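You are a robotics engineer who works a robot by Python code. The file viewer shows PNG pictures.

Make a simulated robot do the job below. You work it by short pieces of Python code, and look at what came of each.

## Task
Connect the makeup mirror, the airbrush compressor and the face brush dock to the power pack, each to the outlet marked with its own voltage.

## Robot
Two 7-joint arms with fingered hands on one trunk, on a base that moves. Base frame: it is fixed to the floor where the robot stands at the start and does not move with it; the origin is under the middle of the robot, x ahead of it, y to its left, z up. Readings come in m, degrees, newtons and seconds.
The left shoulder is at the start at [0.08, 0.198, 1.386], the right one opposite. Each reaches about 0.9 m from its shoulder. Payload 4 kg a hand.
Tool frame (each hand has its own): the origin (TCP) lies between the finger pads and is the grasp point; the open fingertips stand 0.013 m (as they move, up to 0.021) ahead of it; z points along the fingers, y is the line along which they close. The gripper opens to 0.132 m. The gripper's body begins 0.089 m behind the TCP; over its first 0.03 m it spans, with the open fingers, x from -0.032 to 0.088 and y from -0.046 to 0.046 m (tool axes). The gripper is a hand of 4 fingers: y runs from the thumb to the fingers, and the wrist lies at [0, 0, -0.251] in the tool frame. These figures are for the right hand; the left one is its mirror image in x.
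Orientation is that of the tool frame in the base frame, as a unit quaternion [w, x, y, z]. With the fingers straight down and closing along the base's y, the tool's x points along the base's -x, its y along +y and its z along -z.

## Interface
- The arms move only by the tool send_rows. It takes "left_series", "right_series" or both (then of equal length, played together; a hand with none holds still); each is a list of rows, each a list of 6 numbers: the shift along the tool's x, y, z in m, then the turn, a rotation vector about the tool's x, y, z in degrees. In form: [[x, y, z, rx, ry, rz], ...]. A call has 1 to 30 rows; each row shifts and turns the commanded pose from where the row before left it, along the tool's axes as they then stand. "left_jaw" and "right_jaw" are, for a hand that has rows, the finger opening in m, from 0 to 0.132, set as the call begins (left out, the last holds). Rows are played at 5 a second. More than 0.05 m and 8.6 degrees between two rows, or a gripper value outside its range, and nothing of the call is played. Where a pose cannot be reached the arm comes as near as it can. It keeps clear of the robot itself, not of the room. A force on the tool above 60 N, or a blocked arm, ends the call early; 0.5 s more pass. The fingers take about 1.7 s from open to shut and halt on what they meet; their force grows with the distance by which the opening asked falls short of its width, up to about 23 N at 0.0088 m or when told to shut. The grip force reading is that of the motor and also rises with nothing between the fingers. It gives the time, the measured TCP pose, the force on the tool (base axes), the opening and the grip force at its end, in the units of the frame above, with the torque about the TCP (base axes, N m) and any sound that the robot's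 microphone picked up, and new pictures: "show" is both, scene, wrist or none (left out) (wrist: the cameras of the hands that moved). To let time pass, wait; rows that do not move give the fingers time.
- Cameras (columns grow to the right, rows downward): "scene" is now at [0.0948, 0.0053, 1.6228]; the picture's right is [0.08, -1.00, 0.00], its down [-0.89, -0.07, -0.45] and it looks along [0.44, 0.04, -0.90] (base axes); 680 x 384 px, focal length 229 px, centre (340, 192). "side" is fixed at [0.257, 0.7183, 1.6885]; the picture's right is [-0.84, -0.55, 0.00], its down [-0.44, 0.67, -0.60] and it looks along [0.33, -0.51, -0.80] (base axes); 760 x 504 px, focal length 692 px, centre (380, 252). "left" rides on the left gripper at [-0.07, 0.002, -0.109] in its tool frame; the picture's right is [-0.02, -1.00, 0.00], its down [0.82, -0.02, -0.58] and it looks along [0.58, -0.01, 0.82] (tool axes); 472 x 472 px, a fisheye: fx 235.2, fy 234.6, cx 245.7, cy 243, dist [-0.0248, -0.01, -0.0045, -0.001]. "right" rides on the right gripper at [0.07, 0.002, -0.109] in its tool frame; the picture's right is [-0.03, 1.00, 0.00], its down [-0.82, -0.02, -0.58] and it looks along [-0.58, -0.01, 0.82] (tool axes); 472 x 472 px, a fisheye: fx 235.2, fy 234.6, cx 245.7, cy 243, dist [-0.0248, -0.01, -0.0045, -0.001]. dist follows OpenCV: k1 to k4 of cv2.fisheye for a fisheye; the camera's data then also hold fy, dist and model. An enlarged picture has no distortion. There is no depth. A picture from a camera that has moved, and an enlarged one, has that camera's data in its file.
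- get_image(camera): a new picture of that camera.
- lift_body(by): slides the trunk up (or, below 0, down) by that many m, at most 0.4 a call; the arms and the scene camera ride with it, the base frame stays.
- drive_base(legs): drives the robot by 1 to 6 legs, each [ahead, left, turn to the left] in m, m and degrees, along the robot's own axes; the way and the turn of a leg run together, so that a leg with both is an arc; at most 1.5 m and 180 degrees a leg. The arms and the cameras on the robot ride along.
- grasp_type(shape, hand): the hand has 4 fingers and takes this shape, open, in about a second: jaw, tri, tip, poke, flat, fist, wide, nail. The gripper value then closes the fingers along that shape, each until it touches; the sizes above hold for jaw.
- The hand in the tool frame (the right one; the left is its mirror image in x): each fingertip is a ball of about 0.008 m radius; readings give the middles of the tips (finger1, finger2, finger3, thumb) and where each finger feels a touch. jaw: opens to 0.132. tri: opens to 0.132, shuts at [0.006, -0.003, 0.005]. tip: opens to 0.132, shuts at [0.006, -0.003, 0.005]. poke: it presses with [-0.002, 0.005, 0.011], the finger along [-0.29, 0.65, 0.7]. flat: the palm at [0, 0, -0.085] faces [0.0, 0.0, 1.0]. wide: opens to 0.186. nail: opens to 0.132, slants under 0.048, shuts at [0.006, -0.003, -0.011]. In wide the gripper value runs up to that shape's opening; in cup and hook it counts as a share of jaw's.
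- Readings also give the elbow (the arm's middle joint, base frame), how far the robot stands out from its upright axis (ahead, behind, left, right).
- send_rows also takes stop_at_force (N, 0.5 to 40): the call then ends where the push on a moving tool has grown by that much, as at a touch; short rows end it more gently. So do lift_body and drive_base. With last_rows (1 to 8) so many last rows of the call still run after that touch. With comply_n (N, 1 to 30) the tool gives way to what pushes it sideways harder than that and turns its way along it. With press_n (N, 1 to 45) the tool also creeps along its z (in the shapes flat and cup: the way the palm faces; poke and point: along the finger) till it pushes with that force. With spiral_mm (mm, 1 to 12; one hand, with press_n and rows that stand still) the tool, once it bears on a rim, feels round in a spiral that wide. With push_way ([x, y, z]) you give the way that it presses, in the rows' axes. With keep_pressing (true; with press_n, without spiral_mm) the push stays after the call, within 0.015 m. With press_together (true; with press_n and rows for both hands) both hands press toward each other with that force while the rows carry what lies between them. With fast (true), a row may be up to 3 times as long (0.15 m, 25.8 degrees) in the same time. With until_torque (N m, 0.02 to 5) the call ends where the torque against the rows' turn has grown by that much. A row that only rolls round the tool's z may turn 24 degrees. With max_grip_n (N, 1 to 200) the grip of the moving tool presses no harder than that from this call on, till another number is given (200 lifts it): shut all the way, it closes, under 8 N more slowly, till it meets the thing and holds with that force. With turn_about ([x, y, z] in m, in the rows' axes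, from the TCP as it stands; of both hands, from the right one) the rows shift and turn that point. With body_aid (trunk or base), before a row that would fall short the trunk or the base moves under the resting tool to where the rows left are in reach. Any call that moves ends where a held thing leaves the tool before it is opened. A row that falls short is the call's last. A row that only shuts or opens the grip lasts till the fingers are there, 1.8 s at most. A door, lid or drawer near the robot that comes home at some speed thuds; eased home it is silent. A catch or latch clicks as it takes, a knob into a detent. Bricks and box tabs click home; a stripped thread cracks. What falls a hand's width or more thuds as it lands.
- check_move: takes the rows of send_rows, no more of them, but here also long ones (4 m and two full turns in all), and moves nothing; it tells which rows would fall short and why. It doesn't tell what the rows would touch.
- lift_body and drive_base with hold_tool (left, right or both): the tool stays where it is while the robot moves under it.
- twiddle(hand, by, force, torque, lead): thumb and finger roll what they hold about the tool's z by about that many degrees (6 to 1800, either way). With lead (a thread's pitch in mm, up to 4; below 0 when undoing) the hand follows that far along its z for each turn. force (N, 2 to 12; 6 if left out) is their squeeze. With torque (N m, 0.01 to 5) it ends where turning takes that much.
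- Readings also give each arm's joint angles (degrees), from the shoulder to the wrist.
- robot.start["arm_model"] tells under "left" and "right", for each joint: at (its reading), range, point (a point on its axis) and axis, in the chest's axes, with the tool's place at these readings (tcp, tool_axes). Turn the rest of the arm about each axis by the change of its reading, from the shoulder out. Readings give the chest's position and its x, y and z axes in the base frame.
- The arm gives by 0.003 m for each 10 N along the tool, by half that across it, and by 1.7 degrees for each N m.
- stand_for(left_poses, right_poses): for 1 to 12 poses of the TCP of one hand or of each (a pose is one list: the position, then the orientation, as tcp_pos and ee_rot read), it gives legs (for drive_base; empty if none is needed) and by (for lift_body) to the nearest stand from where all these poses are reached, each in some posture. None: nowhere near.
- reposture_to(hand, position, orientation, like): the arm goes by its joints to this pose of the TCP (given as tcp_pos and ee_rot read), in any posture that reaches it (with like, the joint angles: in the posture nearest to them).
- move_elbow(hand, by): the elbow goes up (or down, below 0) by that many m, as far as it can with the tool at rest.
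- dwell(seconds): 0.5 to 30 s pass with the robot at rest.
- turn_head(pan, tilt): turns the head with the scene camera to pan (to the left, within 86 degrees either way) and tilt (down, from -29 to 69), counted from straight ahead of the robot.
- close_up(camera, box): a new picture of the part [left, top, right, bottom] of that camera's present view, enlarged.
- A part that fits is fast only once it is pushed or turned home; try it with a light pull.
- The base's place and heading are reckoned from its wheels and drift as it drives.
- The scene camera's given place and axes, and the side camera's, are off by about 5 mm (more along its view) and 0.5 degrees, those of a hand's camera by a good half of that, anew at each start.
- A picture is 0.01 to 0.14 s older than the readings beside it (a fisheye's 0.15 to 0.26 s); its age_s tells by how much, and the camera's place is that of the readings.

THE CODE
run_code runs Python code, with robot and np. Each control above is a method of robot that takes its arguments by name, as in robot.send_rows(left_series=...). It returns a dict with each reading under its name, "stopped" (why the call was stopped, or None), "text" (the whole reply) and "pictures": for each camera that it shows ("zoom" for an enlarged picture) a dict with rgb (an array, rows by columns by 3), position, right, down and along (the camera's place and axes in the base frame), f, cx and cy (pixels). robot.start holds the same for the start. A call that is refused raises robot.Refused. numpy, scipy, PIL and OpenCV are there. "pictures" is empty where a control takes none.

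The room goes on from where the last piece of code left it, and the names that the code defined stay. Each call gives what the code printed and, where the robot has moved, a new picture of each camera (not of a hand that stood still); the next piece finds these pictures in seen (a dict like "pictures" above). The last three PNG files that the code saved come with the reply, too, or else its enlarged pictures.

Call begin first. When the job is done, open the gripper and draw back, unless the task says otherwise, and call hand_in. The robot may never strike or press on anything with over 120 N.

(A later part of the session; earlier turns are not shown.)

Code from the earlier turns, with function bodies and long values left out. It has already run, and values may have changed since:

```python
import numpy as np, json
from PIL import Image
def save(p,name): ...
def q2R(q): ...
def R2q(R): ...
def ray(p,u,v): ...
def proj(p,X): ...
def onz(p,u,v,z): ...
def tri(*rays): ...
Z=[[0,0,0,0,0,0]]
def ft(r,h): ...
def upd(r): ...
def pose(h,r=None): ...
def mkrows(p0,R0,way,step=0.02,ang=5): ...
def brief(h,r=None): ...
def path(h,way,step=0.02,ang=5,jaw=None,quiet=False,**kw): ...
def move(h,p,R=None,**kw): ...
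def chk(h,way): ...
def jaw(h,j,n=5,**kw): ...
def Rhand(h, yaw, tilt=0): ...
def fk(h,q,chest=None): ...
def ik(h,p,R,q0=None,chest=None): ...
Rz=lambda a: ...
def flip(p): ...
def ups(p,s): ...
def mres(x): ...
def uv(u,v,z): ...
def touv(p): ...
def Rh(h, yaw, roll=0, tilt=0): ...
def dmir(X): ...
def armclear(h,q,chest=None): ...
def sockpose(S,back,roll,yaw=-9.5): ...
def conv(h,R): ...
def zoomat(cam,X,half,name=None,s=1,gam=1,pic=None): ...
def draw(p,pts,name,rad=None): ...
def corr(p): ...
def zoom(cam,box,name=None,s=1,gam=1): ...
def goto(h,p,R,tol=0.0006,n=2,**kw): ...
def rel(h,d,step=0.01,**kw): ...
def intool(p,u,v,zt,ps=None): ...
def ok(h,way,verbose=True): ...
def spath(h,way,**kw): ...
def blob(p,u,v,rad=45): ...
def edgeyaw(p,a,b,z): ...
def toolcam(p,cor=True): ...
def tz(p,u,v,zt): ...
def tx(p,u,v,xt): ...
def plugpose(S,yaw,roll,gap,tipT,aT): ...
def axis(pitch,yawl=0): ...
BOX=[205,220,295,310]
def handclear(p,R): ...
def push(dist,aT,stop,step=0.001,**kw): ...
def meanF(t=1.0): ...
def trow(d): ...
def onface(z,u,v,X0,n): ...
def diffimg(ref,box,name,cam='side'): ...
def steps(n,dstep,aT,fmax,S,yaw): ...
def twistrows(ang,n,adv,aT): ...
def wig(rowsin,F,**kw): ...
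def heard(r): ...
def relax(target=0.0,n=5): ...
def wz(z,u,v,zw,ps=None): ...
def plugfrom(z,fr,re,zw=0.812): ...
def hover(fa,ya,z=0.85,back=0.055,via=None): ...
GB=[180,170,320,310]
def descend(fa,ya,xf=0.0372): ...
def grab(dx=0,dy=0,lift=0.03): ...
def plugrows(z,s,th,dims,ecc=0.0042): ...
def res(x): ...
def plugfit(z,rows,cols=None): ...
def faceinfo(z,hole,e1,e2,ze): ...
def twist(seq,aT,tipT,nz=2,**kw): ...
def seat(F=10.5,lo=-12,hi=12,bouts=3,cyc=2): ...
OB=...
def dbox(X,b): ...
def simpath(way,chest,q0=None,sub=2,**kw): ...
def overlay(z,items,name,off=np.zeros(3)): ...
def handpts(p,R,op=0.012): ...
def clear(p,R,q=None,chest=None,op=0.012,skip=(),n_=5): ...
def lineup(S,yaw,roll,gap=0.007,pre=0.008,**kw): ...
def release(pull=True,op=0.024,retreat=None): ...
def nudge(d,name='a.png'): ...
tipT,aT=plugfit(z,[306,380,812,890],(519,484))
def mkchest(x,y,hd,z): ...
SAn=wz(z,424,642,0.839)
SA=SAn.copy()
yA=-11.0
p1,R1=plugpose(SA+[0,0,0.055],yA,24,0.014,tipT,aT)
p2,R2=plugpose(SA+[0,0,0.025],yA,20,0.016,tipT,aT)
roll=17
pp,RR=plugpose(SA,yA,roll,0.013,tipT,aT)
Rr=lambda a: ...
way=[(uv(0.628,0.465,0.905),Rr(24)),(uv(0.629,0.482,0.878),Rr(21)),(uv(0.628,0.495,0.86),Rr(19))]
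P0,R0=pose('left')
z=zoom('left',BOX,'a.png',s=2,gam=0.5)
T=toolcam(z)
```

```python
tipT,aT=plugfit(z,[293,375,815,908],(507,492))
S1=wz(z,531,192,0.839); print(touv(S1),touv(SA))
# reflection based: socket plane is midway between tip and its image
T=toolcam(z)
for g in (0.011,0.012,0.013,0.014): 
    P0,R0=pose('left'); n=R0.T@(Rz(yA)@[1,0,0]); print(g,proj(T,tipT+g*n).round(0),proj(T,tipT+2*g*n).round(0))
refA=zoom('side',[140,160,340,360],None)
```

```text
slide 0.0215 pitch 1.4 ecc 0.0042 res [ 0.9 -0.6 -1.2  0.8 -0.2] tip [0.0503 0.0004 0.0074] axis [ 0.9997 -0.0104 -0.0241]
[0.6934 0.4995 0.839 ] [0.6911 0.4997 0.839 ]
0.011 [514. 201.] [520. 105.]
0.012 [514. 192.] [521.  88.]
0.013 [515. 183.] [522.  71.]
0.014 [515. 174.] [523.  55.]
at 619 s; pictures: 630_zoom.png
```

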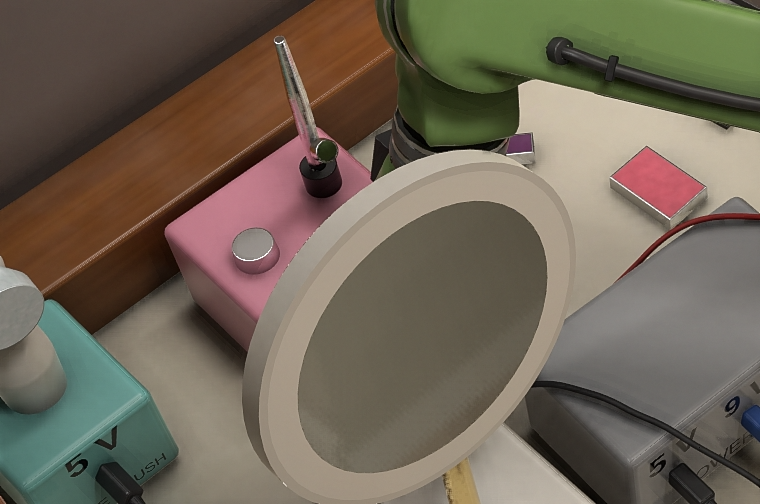

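```python
P0,R0=pose('left'); n=Rz(yA)@[1,0,0]; Q=P0+R0@tipT+0.0118*n
o,d_=ray(toolcam(z),531,192); o=P0+R0@o; d_=R0@d_; SA2=o+d_*((Q-o)@n)/(d_@n); print(SA2,touv(SA2))
simpath([plugpose(SA2,yA,17,0.007,tipT,aT),plugpose(SA2,yA,10,-0.009,tipT,aT),plugpose(SA2,yA,24,-0.009,tipT,aT)],None,sub=1)
z=lineup(SA2,yA,17,gap=0.007,pre=0.005,stop_at_force=3.5)
```

```text
[0.7744 0.3537 0.8417] [0.6901 0.4986 0.8417]
[0.633 0.497 0.85 ] [ 49.   3.  33.  62. 130. 109.  21.] 0.0 ['fing-copper 0.017', 'blk-cup 0.027', 'fing-Abox 0.027', 'fing-table 0.032', 'cam-mirror 0.033']
[0.649 0.498 0.85 ] [ 51.  10.  31.  55. 134. 112.  18.] 0.0 ['fing-Abox 0.011', 'blk-cup 0.017', 'fing-copper 0.020', 'blk-airb 0.021', 'fing-table 0.034']
[0.649 0.496 0.85 ] [ 45.   4.  30.  62. 126. 104.  28.] 0.0 ['fing-copper 0.011', 'blk-cup 0.011', 'fing-Abox 0.011', 'blk-airb 0.022', 'fing-table 0.031']
left p [0.7155 0.3635 0.8491] x [ 0.98  -0.197 -0.028] z [ 0.032  0.291 -0.956] F [-0.7, -0.1, -0.7] op 0.0 gf 23.3 stop None
   j [49.2, 3.2, 32.5, 62.0, 129.9, 108.9, 20.9] elb [0.4195, 0.1751, 1.0819] chest [0.1349, -0.0119, 1.3679]
   >> left_touch: [-, [0.0181, 0.0064, 0.0041], [0.0181, -0.005, 0.0046], -]
expected [508.7239 234.1424]
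at 624 s; pictures: scene, left, side, a.png
```

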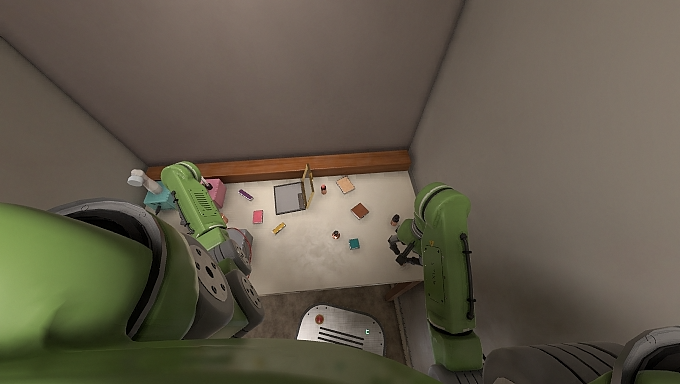

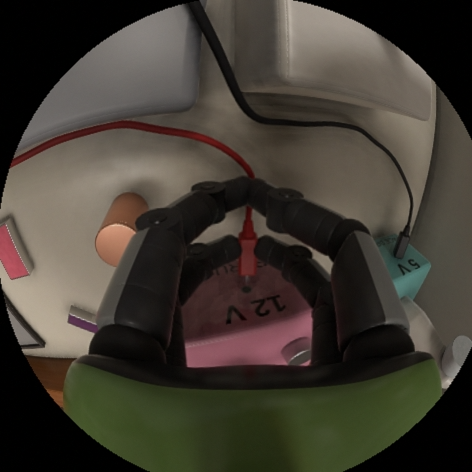

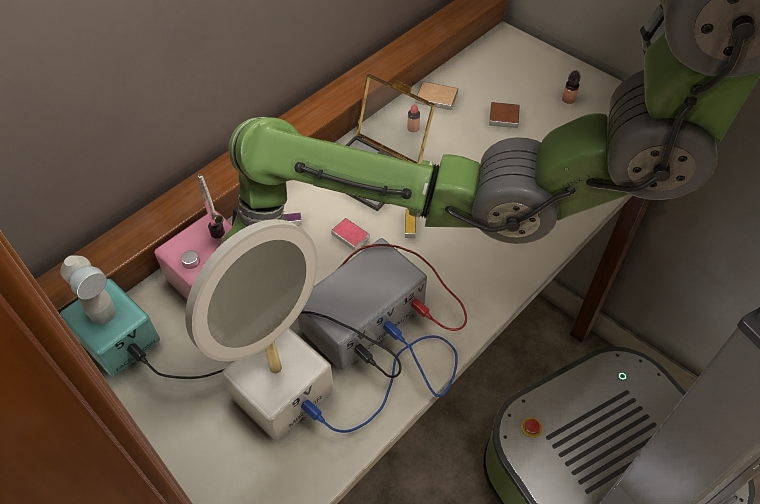

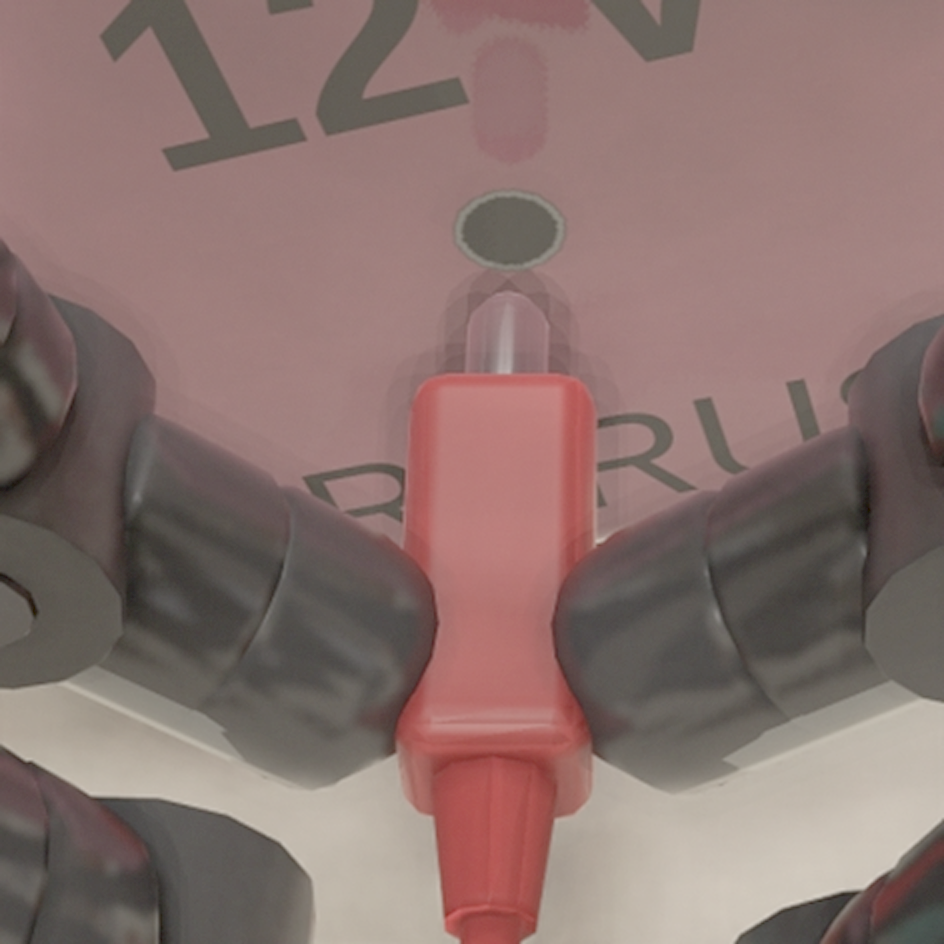

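```python
r=push(0.012,aT,3.5); print(heard(r)); meanF()
z=zoom('left',BOX,'a.png',s=2,gam=0.5)
zs1=zoom('side',[170,160,300,260],'b.png')
zs2=zoom('scene',[165,155,255,235],'c.png')
```

```text
moved [0.0124 0.0009 0.002 ] F tool [-1.2618 -1.2041  0.0894]
left p [0.728  0.3607 0.8468] x [ 0.98  -0.195 -0.027] z [ 0.031  0.291 -0.956] F [-1.0, 1.4, 0.3] op 0.0 gf 22.2 stop stopped in row 12 (left hand): the force on the tool changed by as much as was asked; the commanded pose now lies on the row's line, as far along as the tool got
   j [48.4, 5.5, 31.3, 60.2, 130.2, 108.2, 22.2] elb [0.4305, 0.1782, 1.088] chest [0.1346, -0.0118, 1.3679]
   >> left_touch: [-, [0.0184, 0.0069, 0.0057], [0.019, -0.0052, 0.0055], -]
[]
mean F tool [-0.943  -0.6355  0.3462]
at 632 s; pictures: scene, left, side, a.png, b.png, c.png
```

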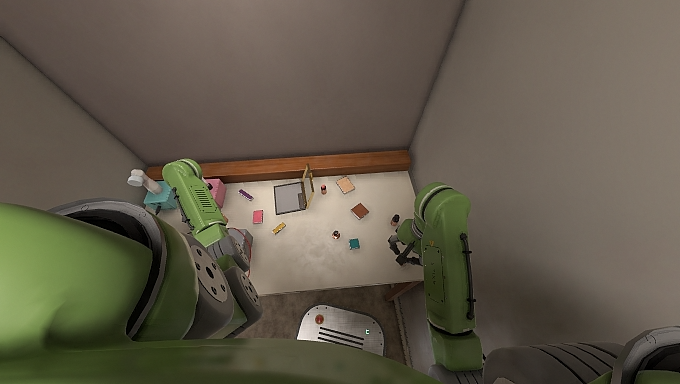

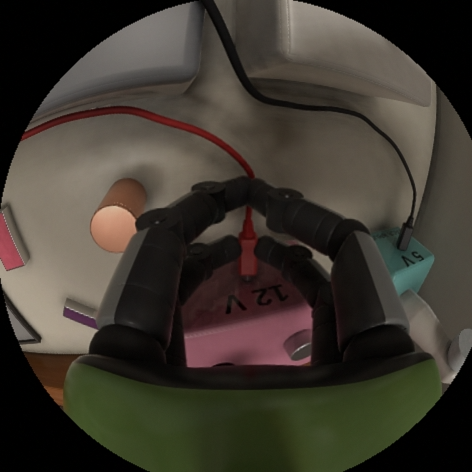

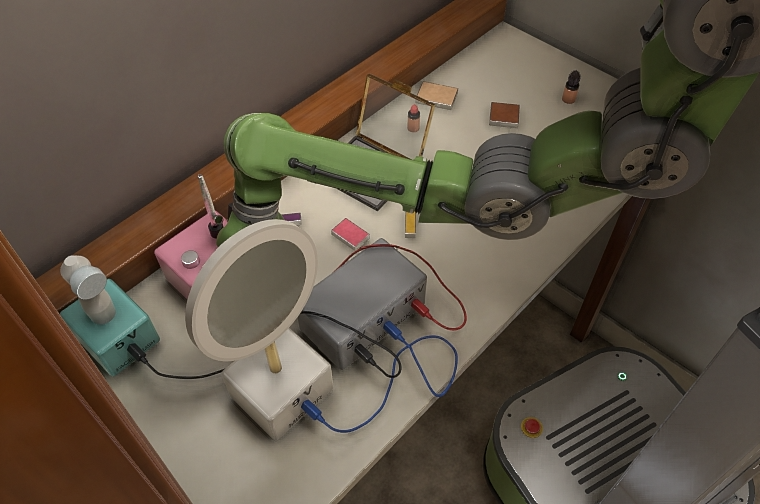

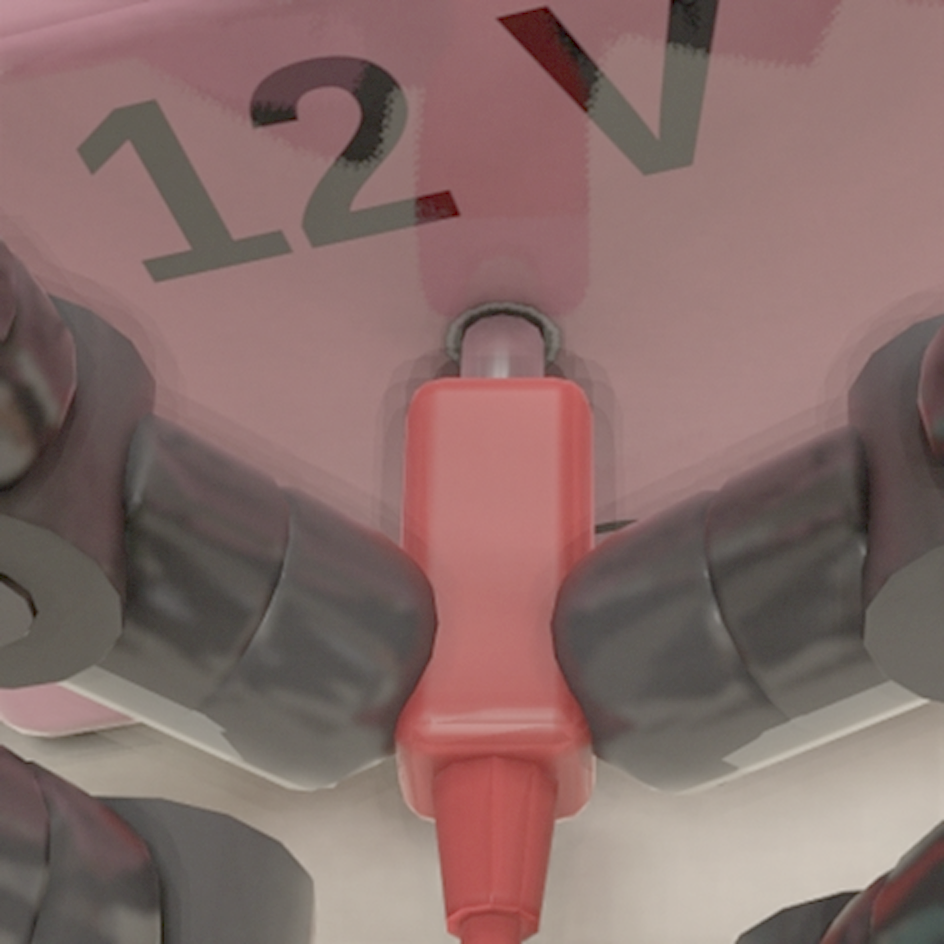

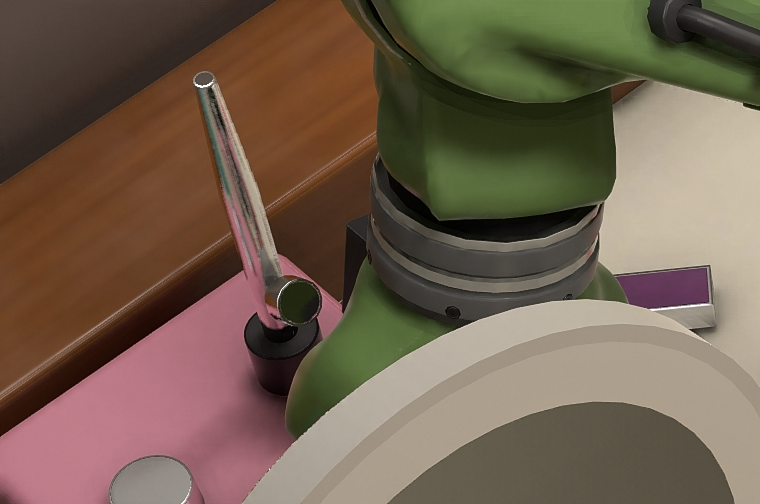

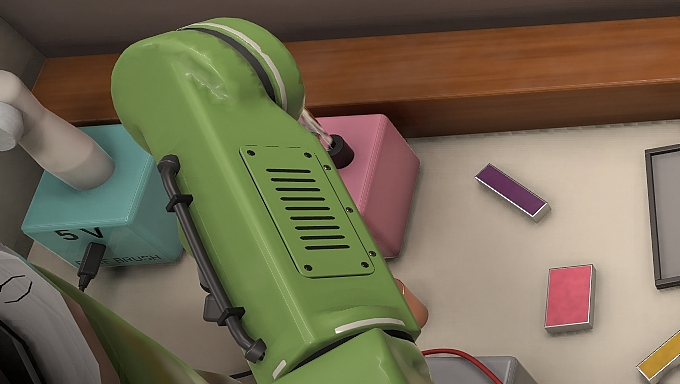

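```python
o,d_=ray(zs1,298,301); 
for vv in (0.46,0.47): 
    t=(vv-touv(o)[1])/(touv(o+d_)[1]-touv(o)[1]); print('cup',touv(o+t*d_))
r=seat(F=6,lo=-8,hi=7,bouts=2,cyc=3)
z=zoom('left',BOX,'a.png',s=2,gam=0.5); diffimg(refA,[140,160,340,360],'b.png'); brief('left')
```

```text
cup [0.7261 0.46   0.9197]
cup [0.7053 0.47   0.9458]
tip [0.7792 0.3512 0.8405] F [-5.6  0.  -0.3] None []
tip [0.7825 0.3505 0.8401] F [-5.2  0.7 -0.4] None []
left p [0.733  0.3584 0.8488] x [ 0.981 -0.193 -0.031] z [ 0.027  0.293 -0.956] F [-4.6, 0.9, 0.5] op 0.0 gf 22.7 stop None
   j [47.9, 7.1, 30.4, 59.3, 129.9, 108.2, 22.9] elb [0.4377, 0.1789, 1.0893] chest [0.1348, -0.0117, 1.3679]
   >> left_touch: [-, [0.0181, 0.0063, 0.0039], [0.0174, -0.0057, 0.005], -]
at 638 s; pictures: scene, left, side, a.png, b.png
```

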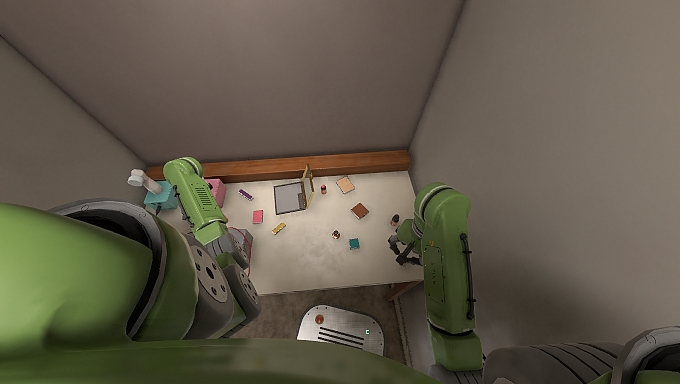

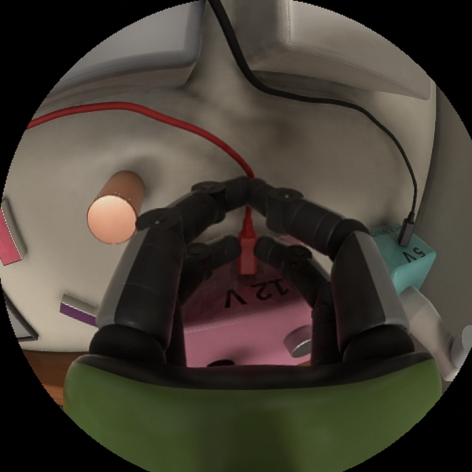

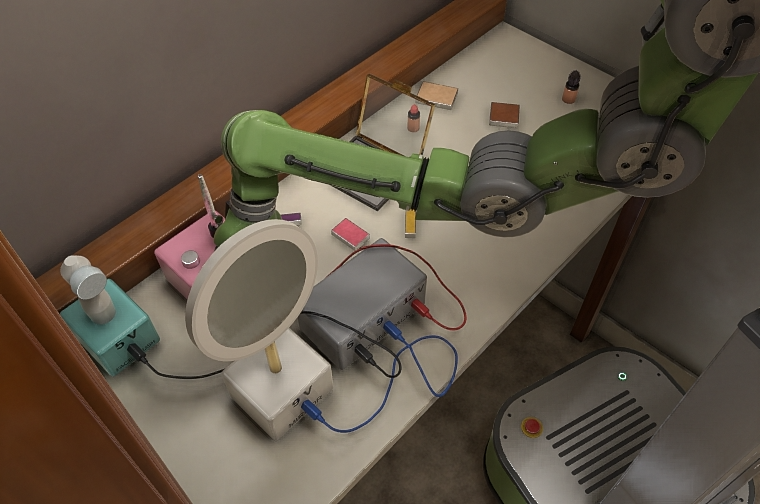

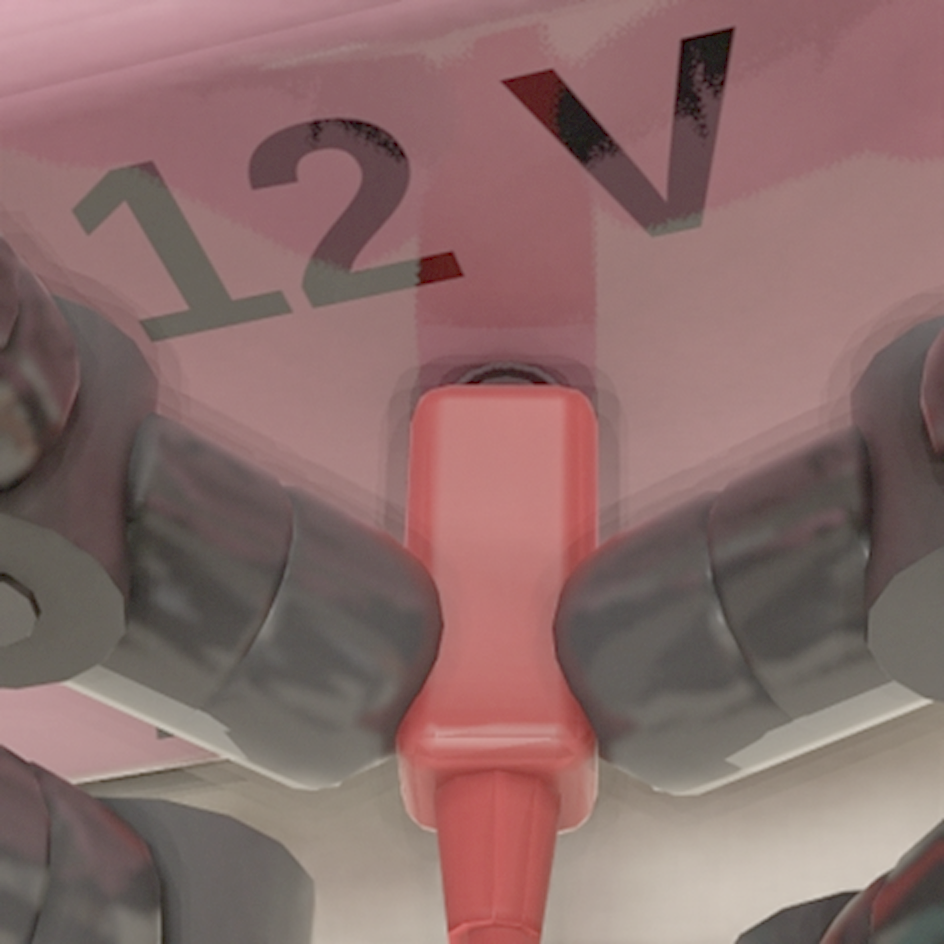

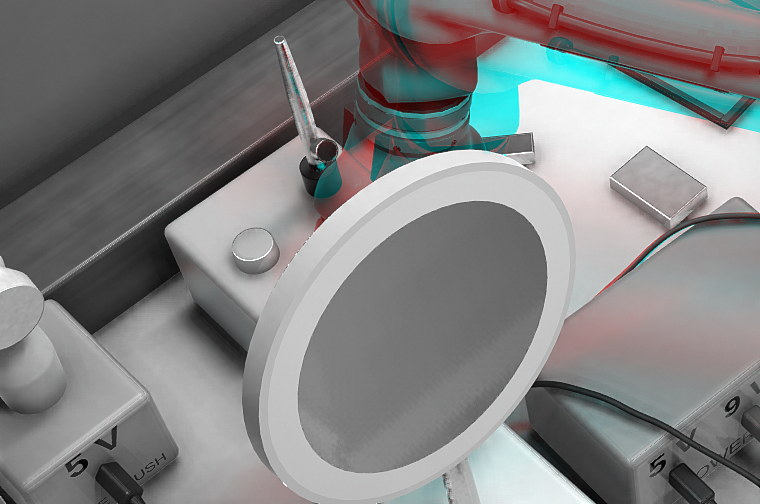

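```python
r=seat(F=7,lo=-8,hi=7,bouts=2,cyc=3)
z=zoom('left',BOX,'a.png',s=2,gam=0.5); diffimg(refA,[140,160,340,360],'b.png'); brief('left')
```

```text
tip [0.784  0.3501 0.8411] F [-6.4  0.6 -1.3] None ['heard: snap']
left p [0.7345 0.3578 0.8498] x [ 0.982 -0.189 -0.03 ] z [ 0.026  0.292 -0.956] F [-6.5, 2.2, 1.2] op 0.0 gf 23.3 stop None
   j [47.8, 7.7, 29.9, 59.1, 130.0, 108.2, 23.2] elb [0.44, 0.1809, 1.0887] chest [0.1341, -0.0114, 1.3679]
   >> left_touch: [-, [0.0175, 0.0072, 0.0043], [0.0188, -0.005, 0.0045], -]
   >> heard: snap
at 641 s; pictures: scene, side, a.png, b.png
```

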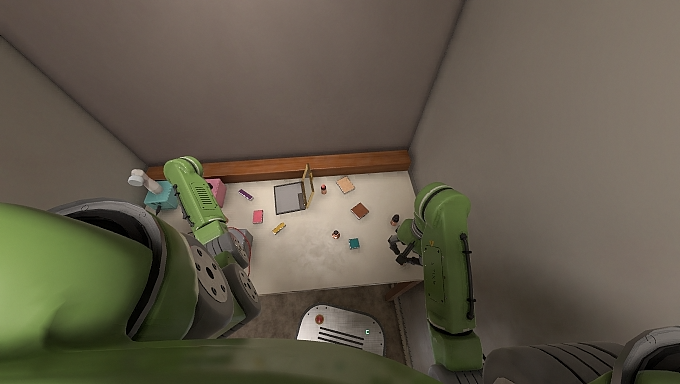

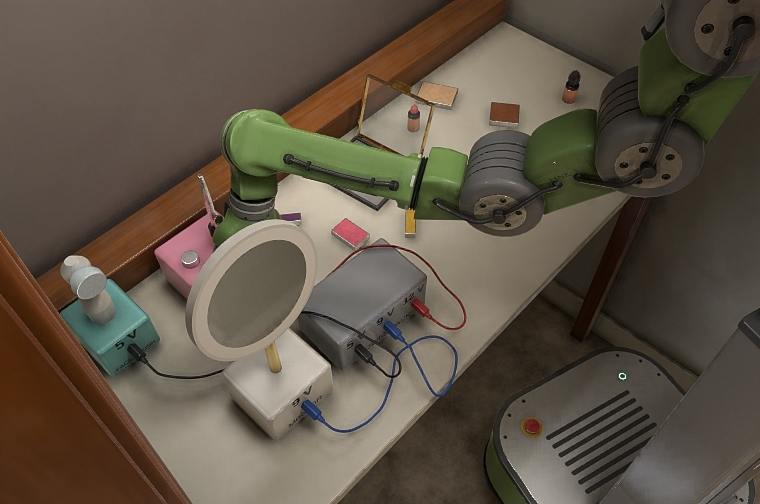

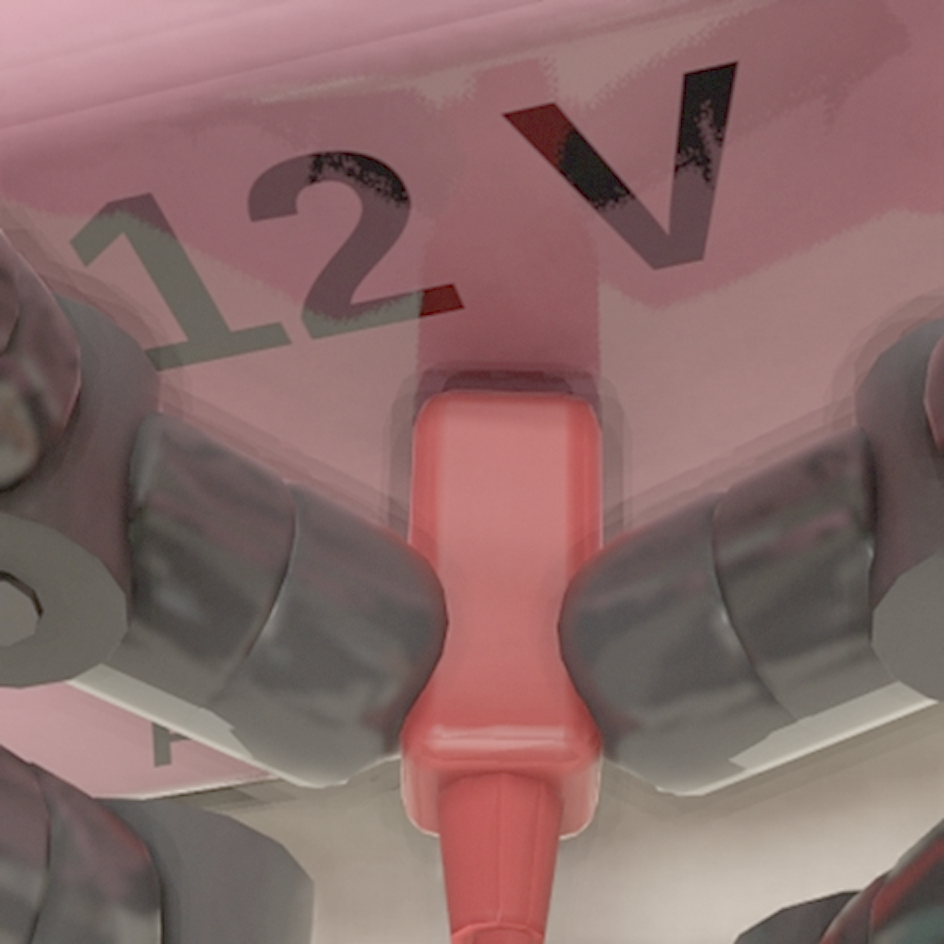

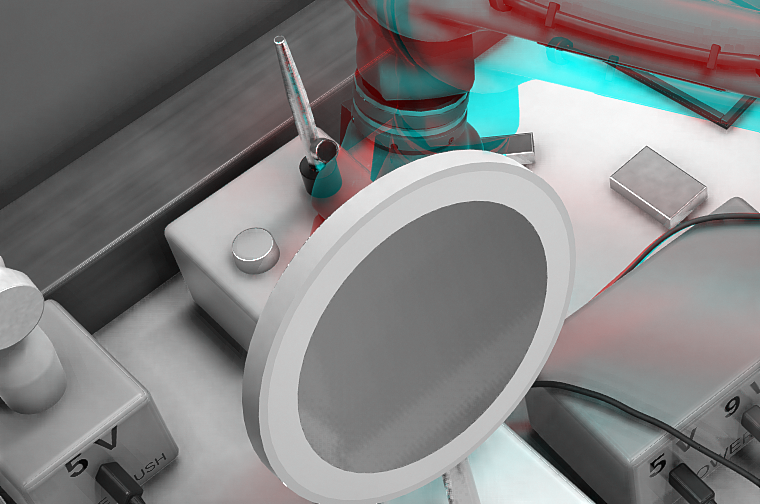

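```python
P0,R0=pose('left')
ret=[[-0.002,0,-0.003,0,0,0],[-0.001,0,-0.008,0,0,0],[-0.001,0,-0.012,0,0,0],[-0.002,0,-0.015,0,0,0]]
p=P0.copy(); wy=[(P0,R0)]
for r_ in ret: p=p+R0@np.array(r_[:3]); wy.append((p.copy(),R0))
simpath(wy,None,sub=1,op=0.022)
release(op=0.021,retreat=ret)
z=zoom('left',GB,'a.png',s=2,gam=0.6)
```

```text
[0.65  0.495 0.85 ] [ 48.   7.  30.  59. 130. 108.  23.] 0.0 ['fing-copper 0.010', 'fing-Abox 0.010', 'blk-cup 0.013', 'blk-airb 0.019', 'fing-table 0.031']
[0.648 0.494 0.853] [ 48.   7.  31.  60. 129. 109.  23.] 0.0 ['fing-copper 0.011', 'fing-Abox 0.012', 'blk-cup 0.016', 'blk-airb 0.020', 'fing-table 0.033']
[0.647 0.492 0.86 ] [ 48.   6.  32.  61. 128. 111.  22.] 0.0 ['fing-Abox 0.014', 'fing-copper 0.014', 'blk-airb 0.021', 'blk-cup 0.023', 'fing-knob 0.038']
[0.647 0.488 0.872] [ 47.   5.  34.  62. 127. 114.  20.] 0.0 ['fing-Abox 0.015', 'fing-copper 0.023', 'blk-airb 0.023', 'body-cup 0.033', 'fing-knob 0.039']
[0.645 0.484 0.886] [ 47.   3.  37.  63. 125. 117.  18.] 0.0 ['fing-Abox 0.018', 'blk-airb 0.024', 'fing-copper 0.035', 'cam-mirror 0.036', 'fing-cup 0.036']
F [-7.3 -0.8 -1.4] []
F [-2.6  0.3 -0.4] []
F [-1.3 -0.6 -0.2] []
pull [ 2.9 -0.7  0.3] []
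[]
left p [0.7275 0.3486 0.8859] x [ 0.981 -0.193 -0.027] z [ 0.031  0.291 -0.956] F [-0.1, 0.6, 0.5] op 0.0213 gf 0.0 stop None
   j [47.0, 3.0, 36.5, 63.5, 125.3, 117.1, 17.6] elb [0.4303, 0.1732, 1.0951] chest [0.1345, -0.0122, 1.3688]
at 651 s; pictures: scene, left, side, c.png, a.png
```

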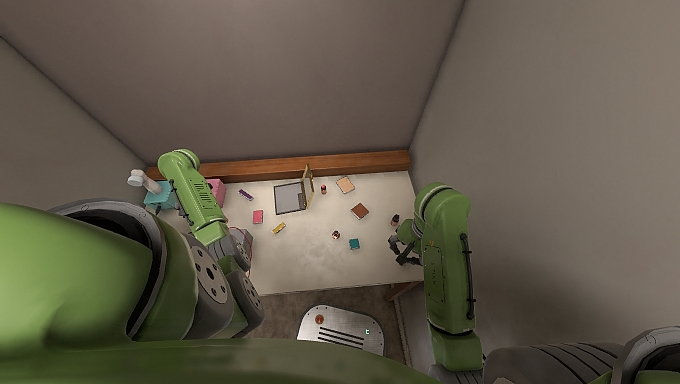

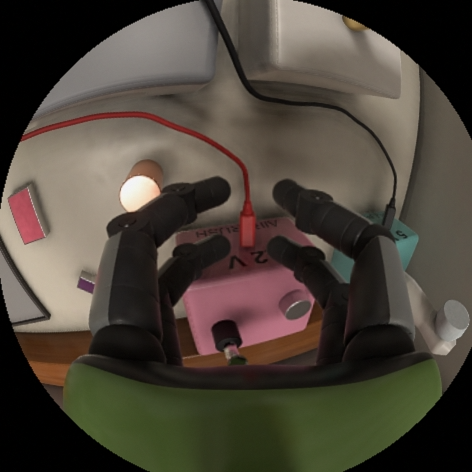

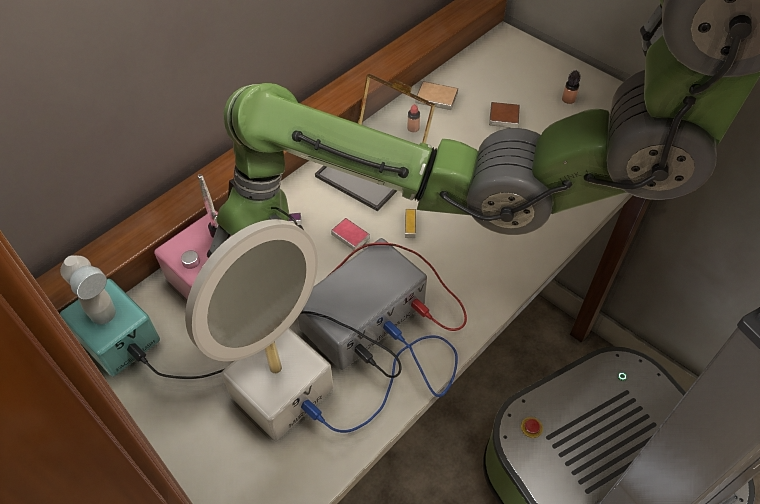

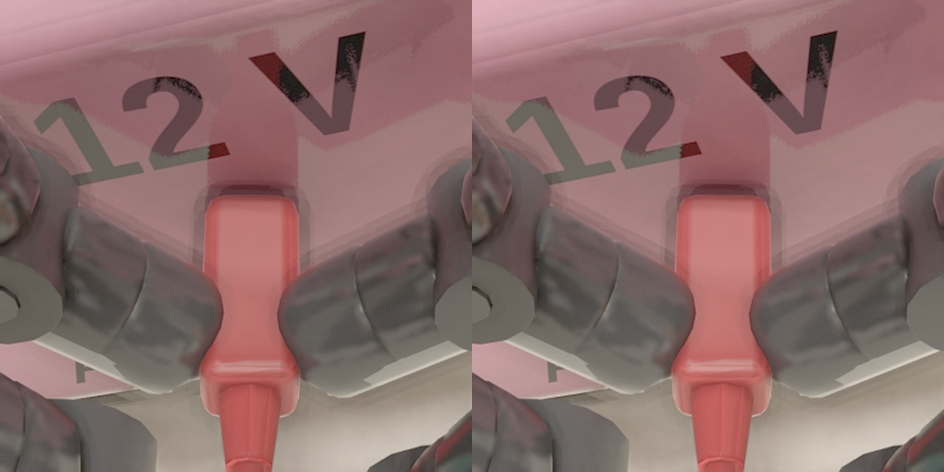

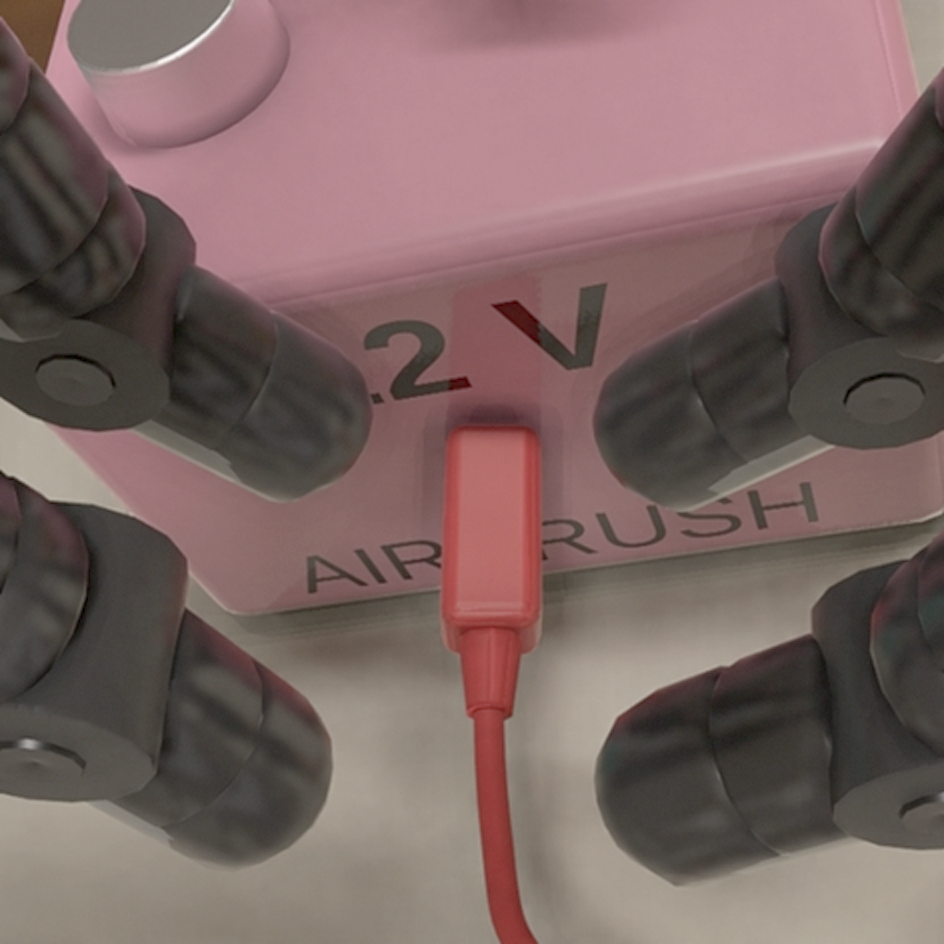

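```python
P0,R0=pose('left')
way=[(uv(0.634,0.465,0.91),Rh('left',-11,20)),(uv(0.615,0.435,0.935),Rh('left',-11,21)),(uv(0.595,0.39,0.965),Rh('left',-11,18))]
simpath([(P0,R0)]+way,None,sub=2,op=0.022)
spath('left',way,step=0.008,ang=3,stop_at_force=4)
r=upd(robot.drive_base(legs=[[0,0,16],[-0.10,0.018,0]],hold_tool='left')); print(r['stopped'],r['robot x, y, heading'],heard(r)); brief('left')
```

```text
[0.645 0.484 0.886] [ 47.   3.  36.  63. 126. 117.  18.] 0.0 ['fing-Abox 0.018', 'blk-airb 0.025', 'cam-mirror 0.035', 'fing-copper 0.035', 'fing-cup 0.037']
[0.64  0.475 0.898] [ 46.  -1.  39.  67. 123. 119.  17.] 0.0 ['fing-Abox 0.026', 'cam-mirror 0.031', 'blk-airb 0.034', 'fing-copper 0.042', 'fing-pack 0.043']
[0.634 0.465 0.91 ] [ 44.  -4.  41.  71. 121. 121.  17.] 0.0 ['cam-mirror 0.031', 'fing-Abox 0.036', 'fing-pack 0.042', 'blk-airb 0.046', 'fing-cup 0.049']
[0.624 0.45  0.923] [ 43.  -9.  45.  74. 118. 124.  15.] 0.0 ['cam-mirror 0.037', 'fing-pack 0.041', 'fing-Abox 0.051', 'fing-cup 0.059', 'fing-copper 0.061']
[0.615 0.435 0.935] [ 41. -13.  48.  77. 115. 128.  14.] 0.0 ['fing-pack 0.045', 'cam-mirror 0.048', 'fing-Abox 0.068', 'fing-cup 0.068', 'fing-copper 0.073']
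[0.605 0.412 0.95 ] [ 40. -17.  53.  79. 112. 134.  11.] 0.0 ['fing-pack 0.055', 'fing-mirror 0.056', 'fing-cup 0.084', 'fing-copper 0.089', 'fing-Abox 0.092']
[0.595 0.39  0.965] [ 38. -22.  58.  80. 108. 140.   8.] 0.0 ['fing-mirror 0.052', 'fing-pack 0.068', 'fing-cup 0.105', 'fing-airb 0.107', 'fing-copper 0.109']
left p [0.6606 0.2673 0.9652] x [ 0.981 -0.193 -0.003] z [ 0.058  0.308 -0.95 ] F [-0.2, 1.1, -0.6] op 0.0213 gf 0.0 stop None
   j [38.0, -21.5, 57.8, 80.7, 107.4, 140.8, 6.6] elb [0.3628, 0.1397, 1.0962] chest [0.1336, -0.0118, 1.3674]
None [0.0368, 0.0267, -11.2] []
left p [0.6603 0.2683 0.9637] x [ 0.982 -0.189 -0.002] z [ 0.057  0.302 -0.952] F [0.1, 0.7, 0.3] op 0.0213 gf 0.0 stop None
   j [10.3, 11.7, 40.7, 58.6, 110.3, 136.1, 23.3] elb [0.3429, 0.1995, 1.1321] chest [0.0402, 0.027, 1.3673]
at 663 s; pictures: scene, right, left, side
```

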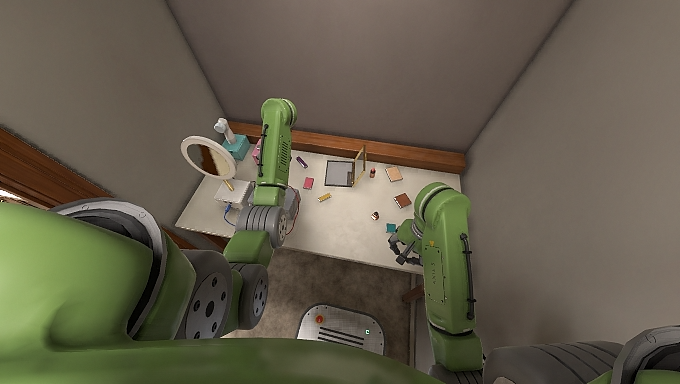

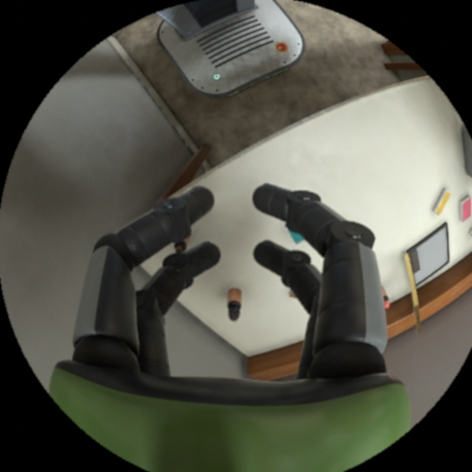

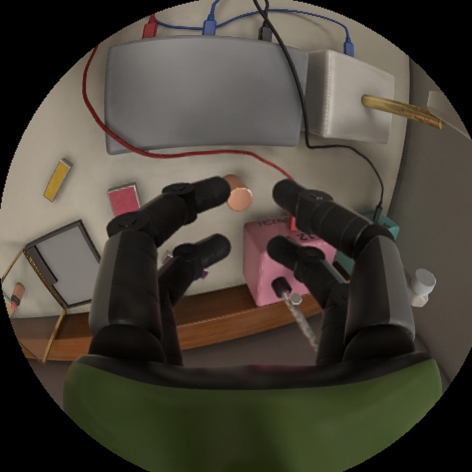

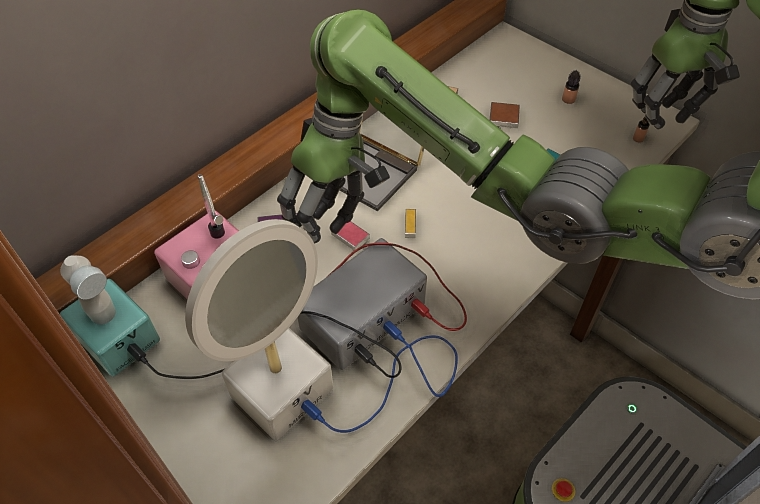

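```python
way=[(uv(0.55,0.32,0.99),Rh('left',-5,10)),(np.array([0.50,0.12,1.01]),Rh('left',10,0))]
P0,R0=pose('left'); simpath([(P0,R0)]+way,None,sub=2,op=0.022)
spath('left',way,step=0.012,ang=4,stop_at_force=5)
jaw('left',0.08,n=6); r=upd(robot.dwell(seconds=3)); print(heard(r)); brief('left')
a=zoom('side',[335,285,455,385],'a.png',gam=0.8)
b=zoom('side',[90,315,350,445],'b.png',gam=0.8)
c=zoom('scene',[205,115,325,245],'c.png',gam=0.8)
```

```text
[0.595 0.392 0.964] [ 10.  12.  40.  58. 110. 136.  24.] 0.0 ['fing-mirror 0.051', 'fing-pack 0.067', 'fing-cup 0.104', 'fing-airb 0.106', 'fing-copper 0.107']
[0.572 0.356 0.977] [  8.   5.  49.  60. 106. 146.  21.] 0.0 ['fing-mirror 0.058', 'fing-pack 0.081', 'fing-copper 0.132', 'fing-post 0.136', 'fing-airb 0.140']
[0.55 0.32 0.99] [  6.  -2.  59.  59. 103. 155.  19.] 0.0 ['fing-mirror 0.085', 'fing-pack 0.095', 'fing-copper 0.161', 'fing-post 0.168', 'fing-table 0.173']
[0.508 0.268 1.   ] [  2. -17.  73.  61. 101. 163.  26.] 0.0 ['fing-pack 0.110', 'fing-mirror 0.129', 'fing-compact 0.181', 'fing-table 0.184', 'fing-copper 0.210']
[0.467 0.216 1.01 ] [ -2. -32.  84.  65. 107. 163.  40.] 0.0 ['fing-pack 0.131', 'fing-mirror 0.182', 'fing-compact 0.186', 'fing-table 0.196', 'fing-post 0.262']
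left p [0.4992 0.1211 1.0101] x [0.984 0.177 0.   ] z [-0.     0.004 -1.   ] F [0.3, -0.5, -0.3] op 0.0213 gf 0.0 stop None
   j [-2.2, -31.5, 83.2, 66.7, 104.6, 165.0, 38.6] elb [0.2216, 0.1913, 1.1465] chest [0.0392, 0.0263, 1.3681]
[]
left p [0.4995 0.1212 1.0101] x [0.984 0.177 0.002] z [ 0.002  0.002 -1.   ] F [0.7, 0.5, 0.0] op 0.0791 gf 0.1 stop None
   j [-2.1, -31.5, 83.2, 66.6, 104.6, 165.0, 38.6] elb [0.2216, 0.1913, 1.1465] chest [0.0394, 0.0263, 1.3681]
at 678 s; pictures: scene, left, side, a.png, b.png, c.png
```

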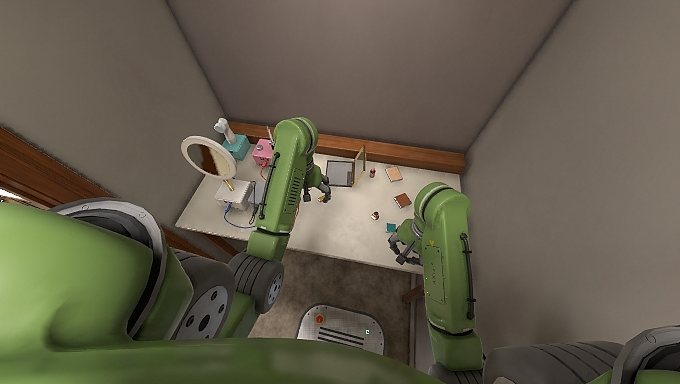

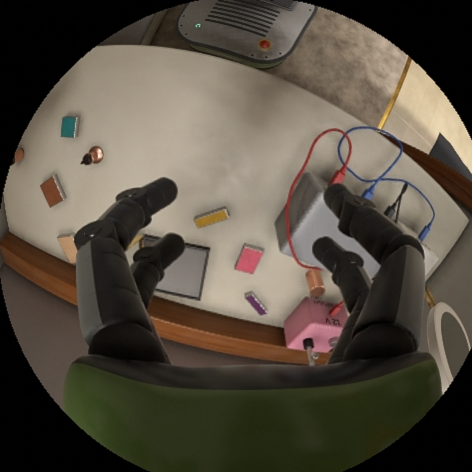

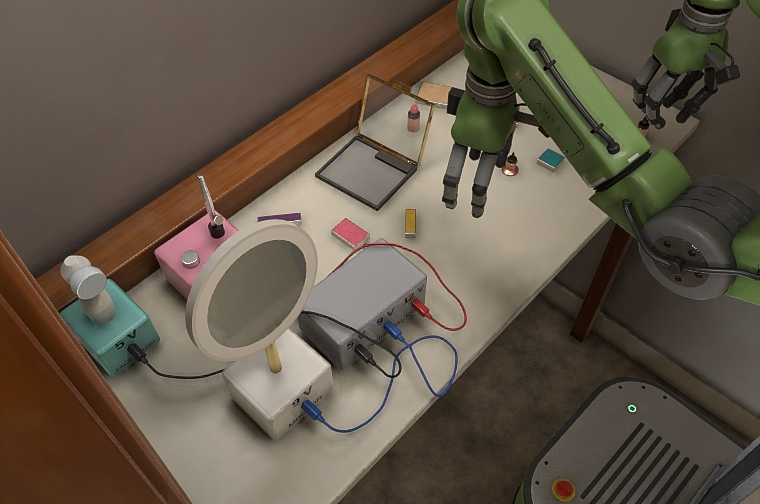

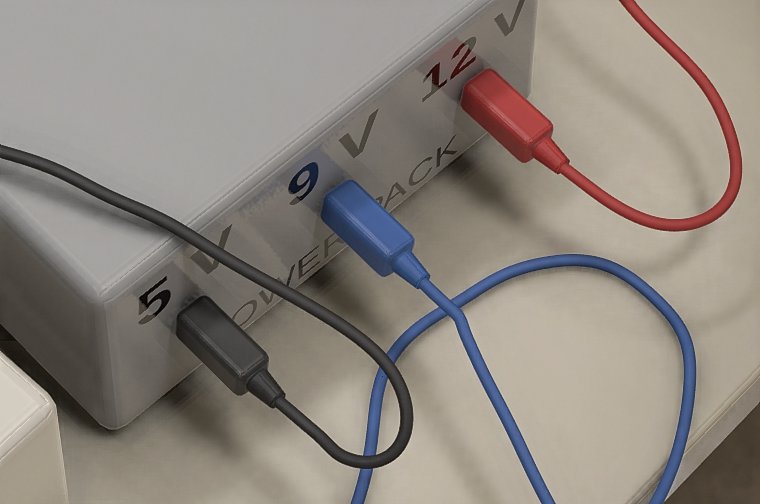

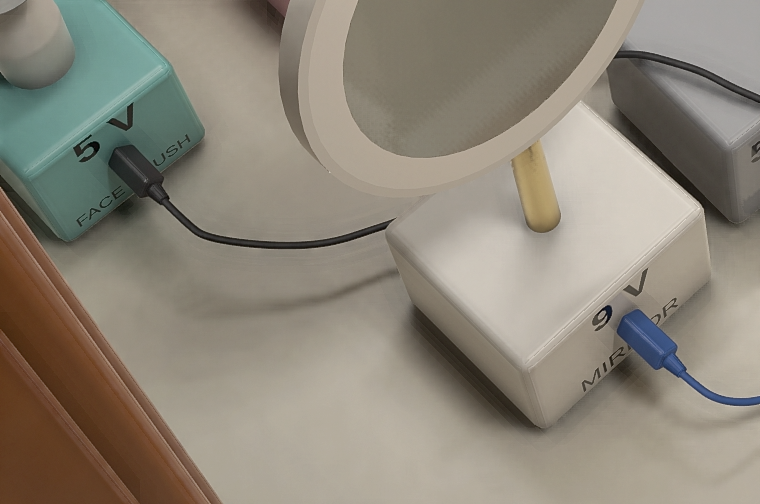

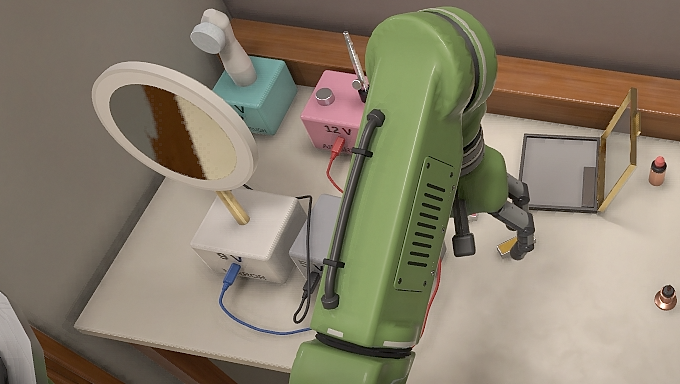

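```python
s0=np.asarray(robot.start['pictures']['side']['rgb']).astype(float); s1=np.asarray(robot.get_image(camera='side')['pictures']['side']['rgb']).astype(float)
im=np.dstack([s0.mean(2),s1.mean(2),s1.mean(2)]); Image.fromarray(np.clip(im*1.3,0,255).astype('uint8')).resize((1520,1008)).save('a.png')
p1=zoom('side',[110,332,170,372],None,gam=0.7); p2=zoom('side',[282,390,342,430],None,gam=0.7)
Image.fromarray(np.hstack([p1['rgb'],p2['rgb']])).save('b.png')
p3=zoom('left',[305,280,365,340],'c.png',s=1,gam=0.7)
```

```text
at 678 s; pictures: a.png, b.png, c.png
```

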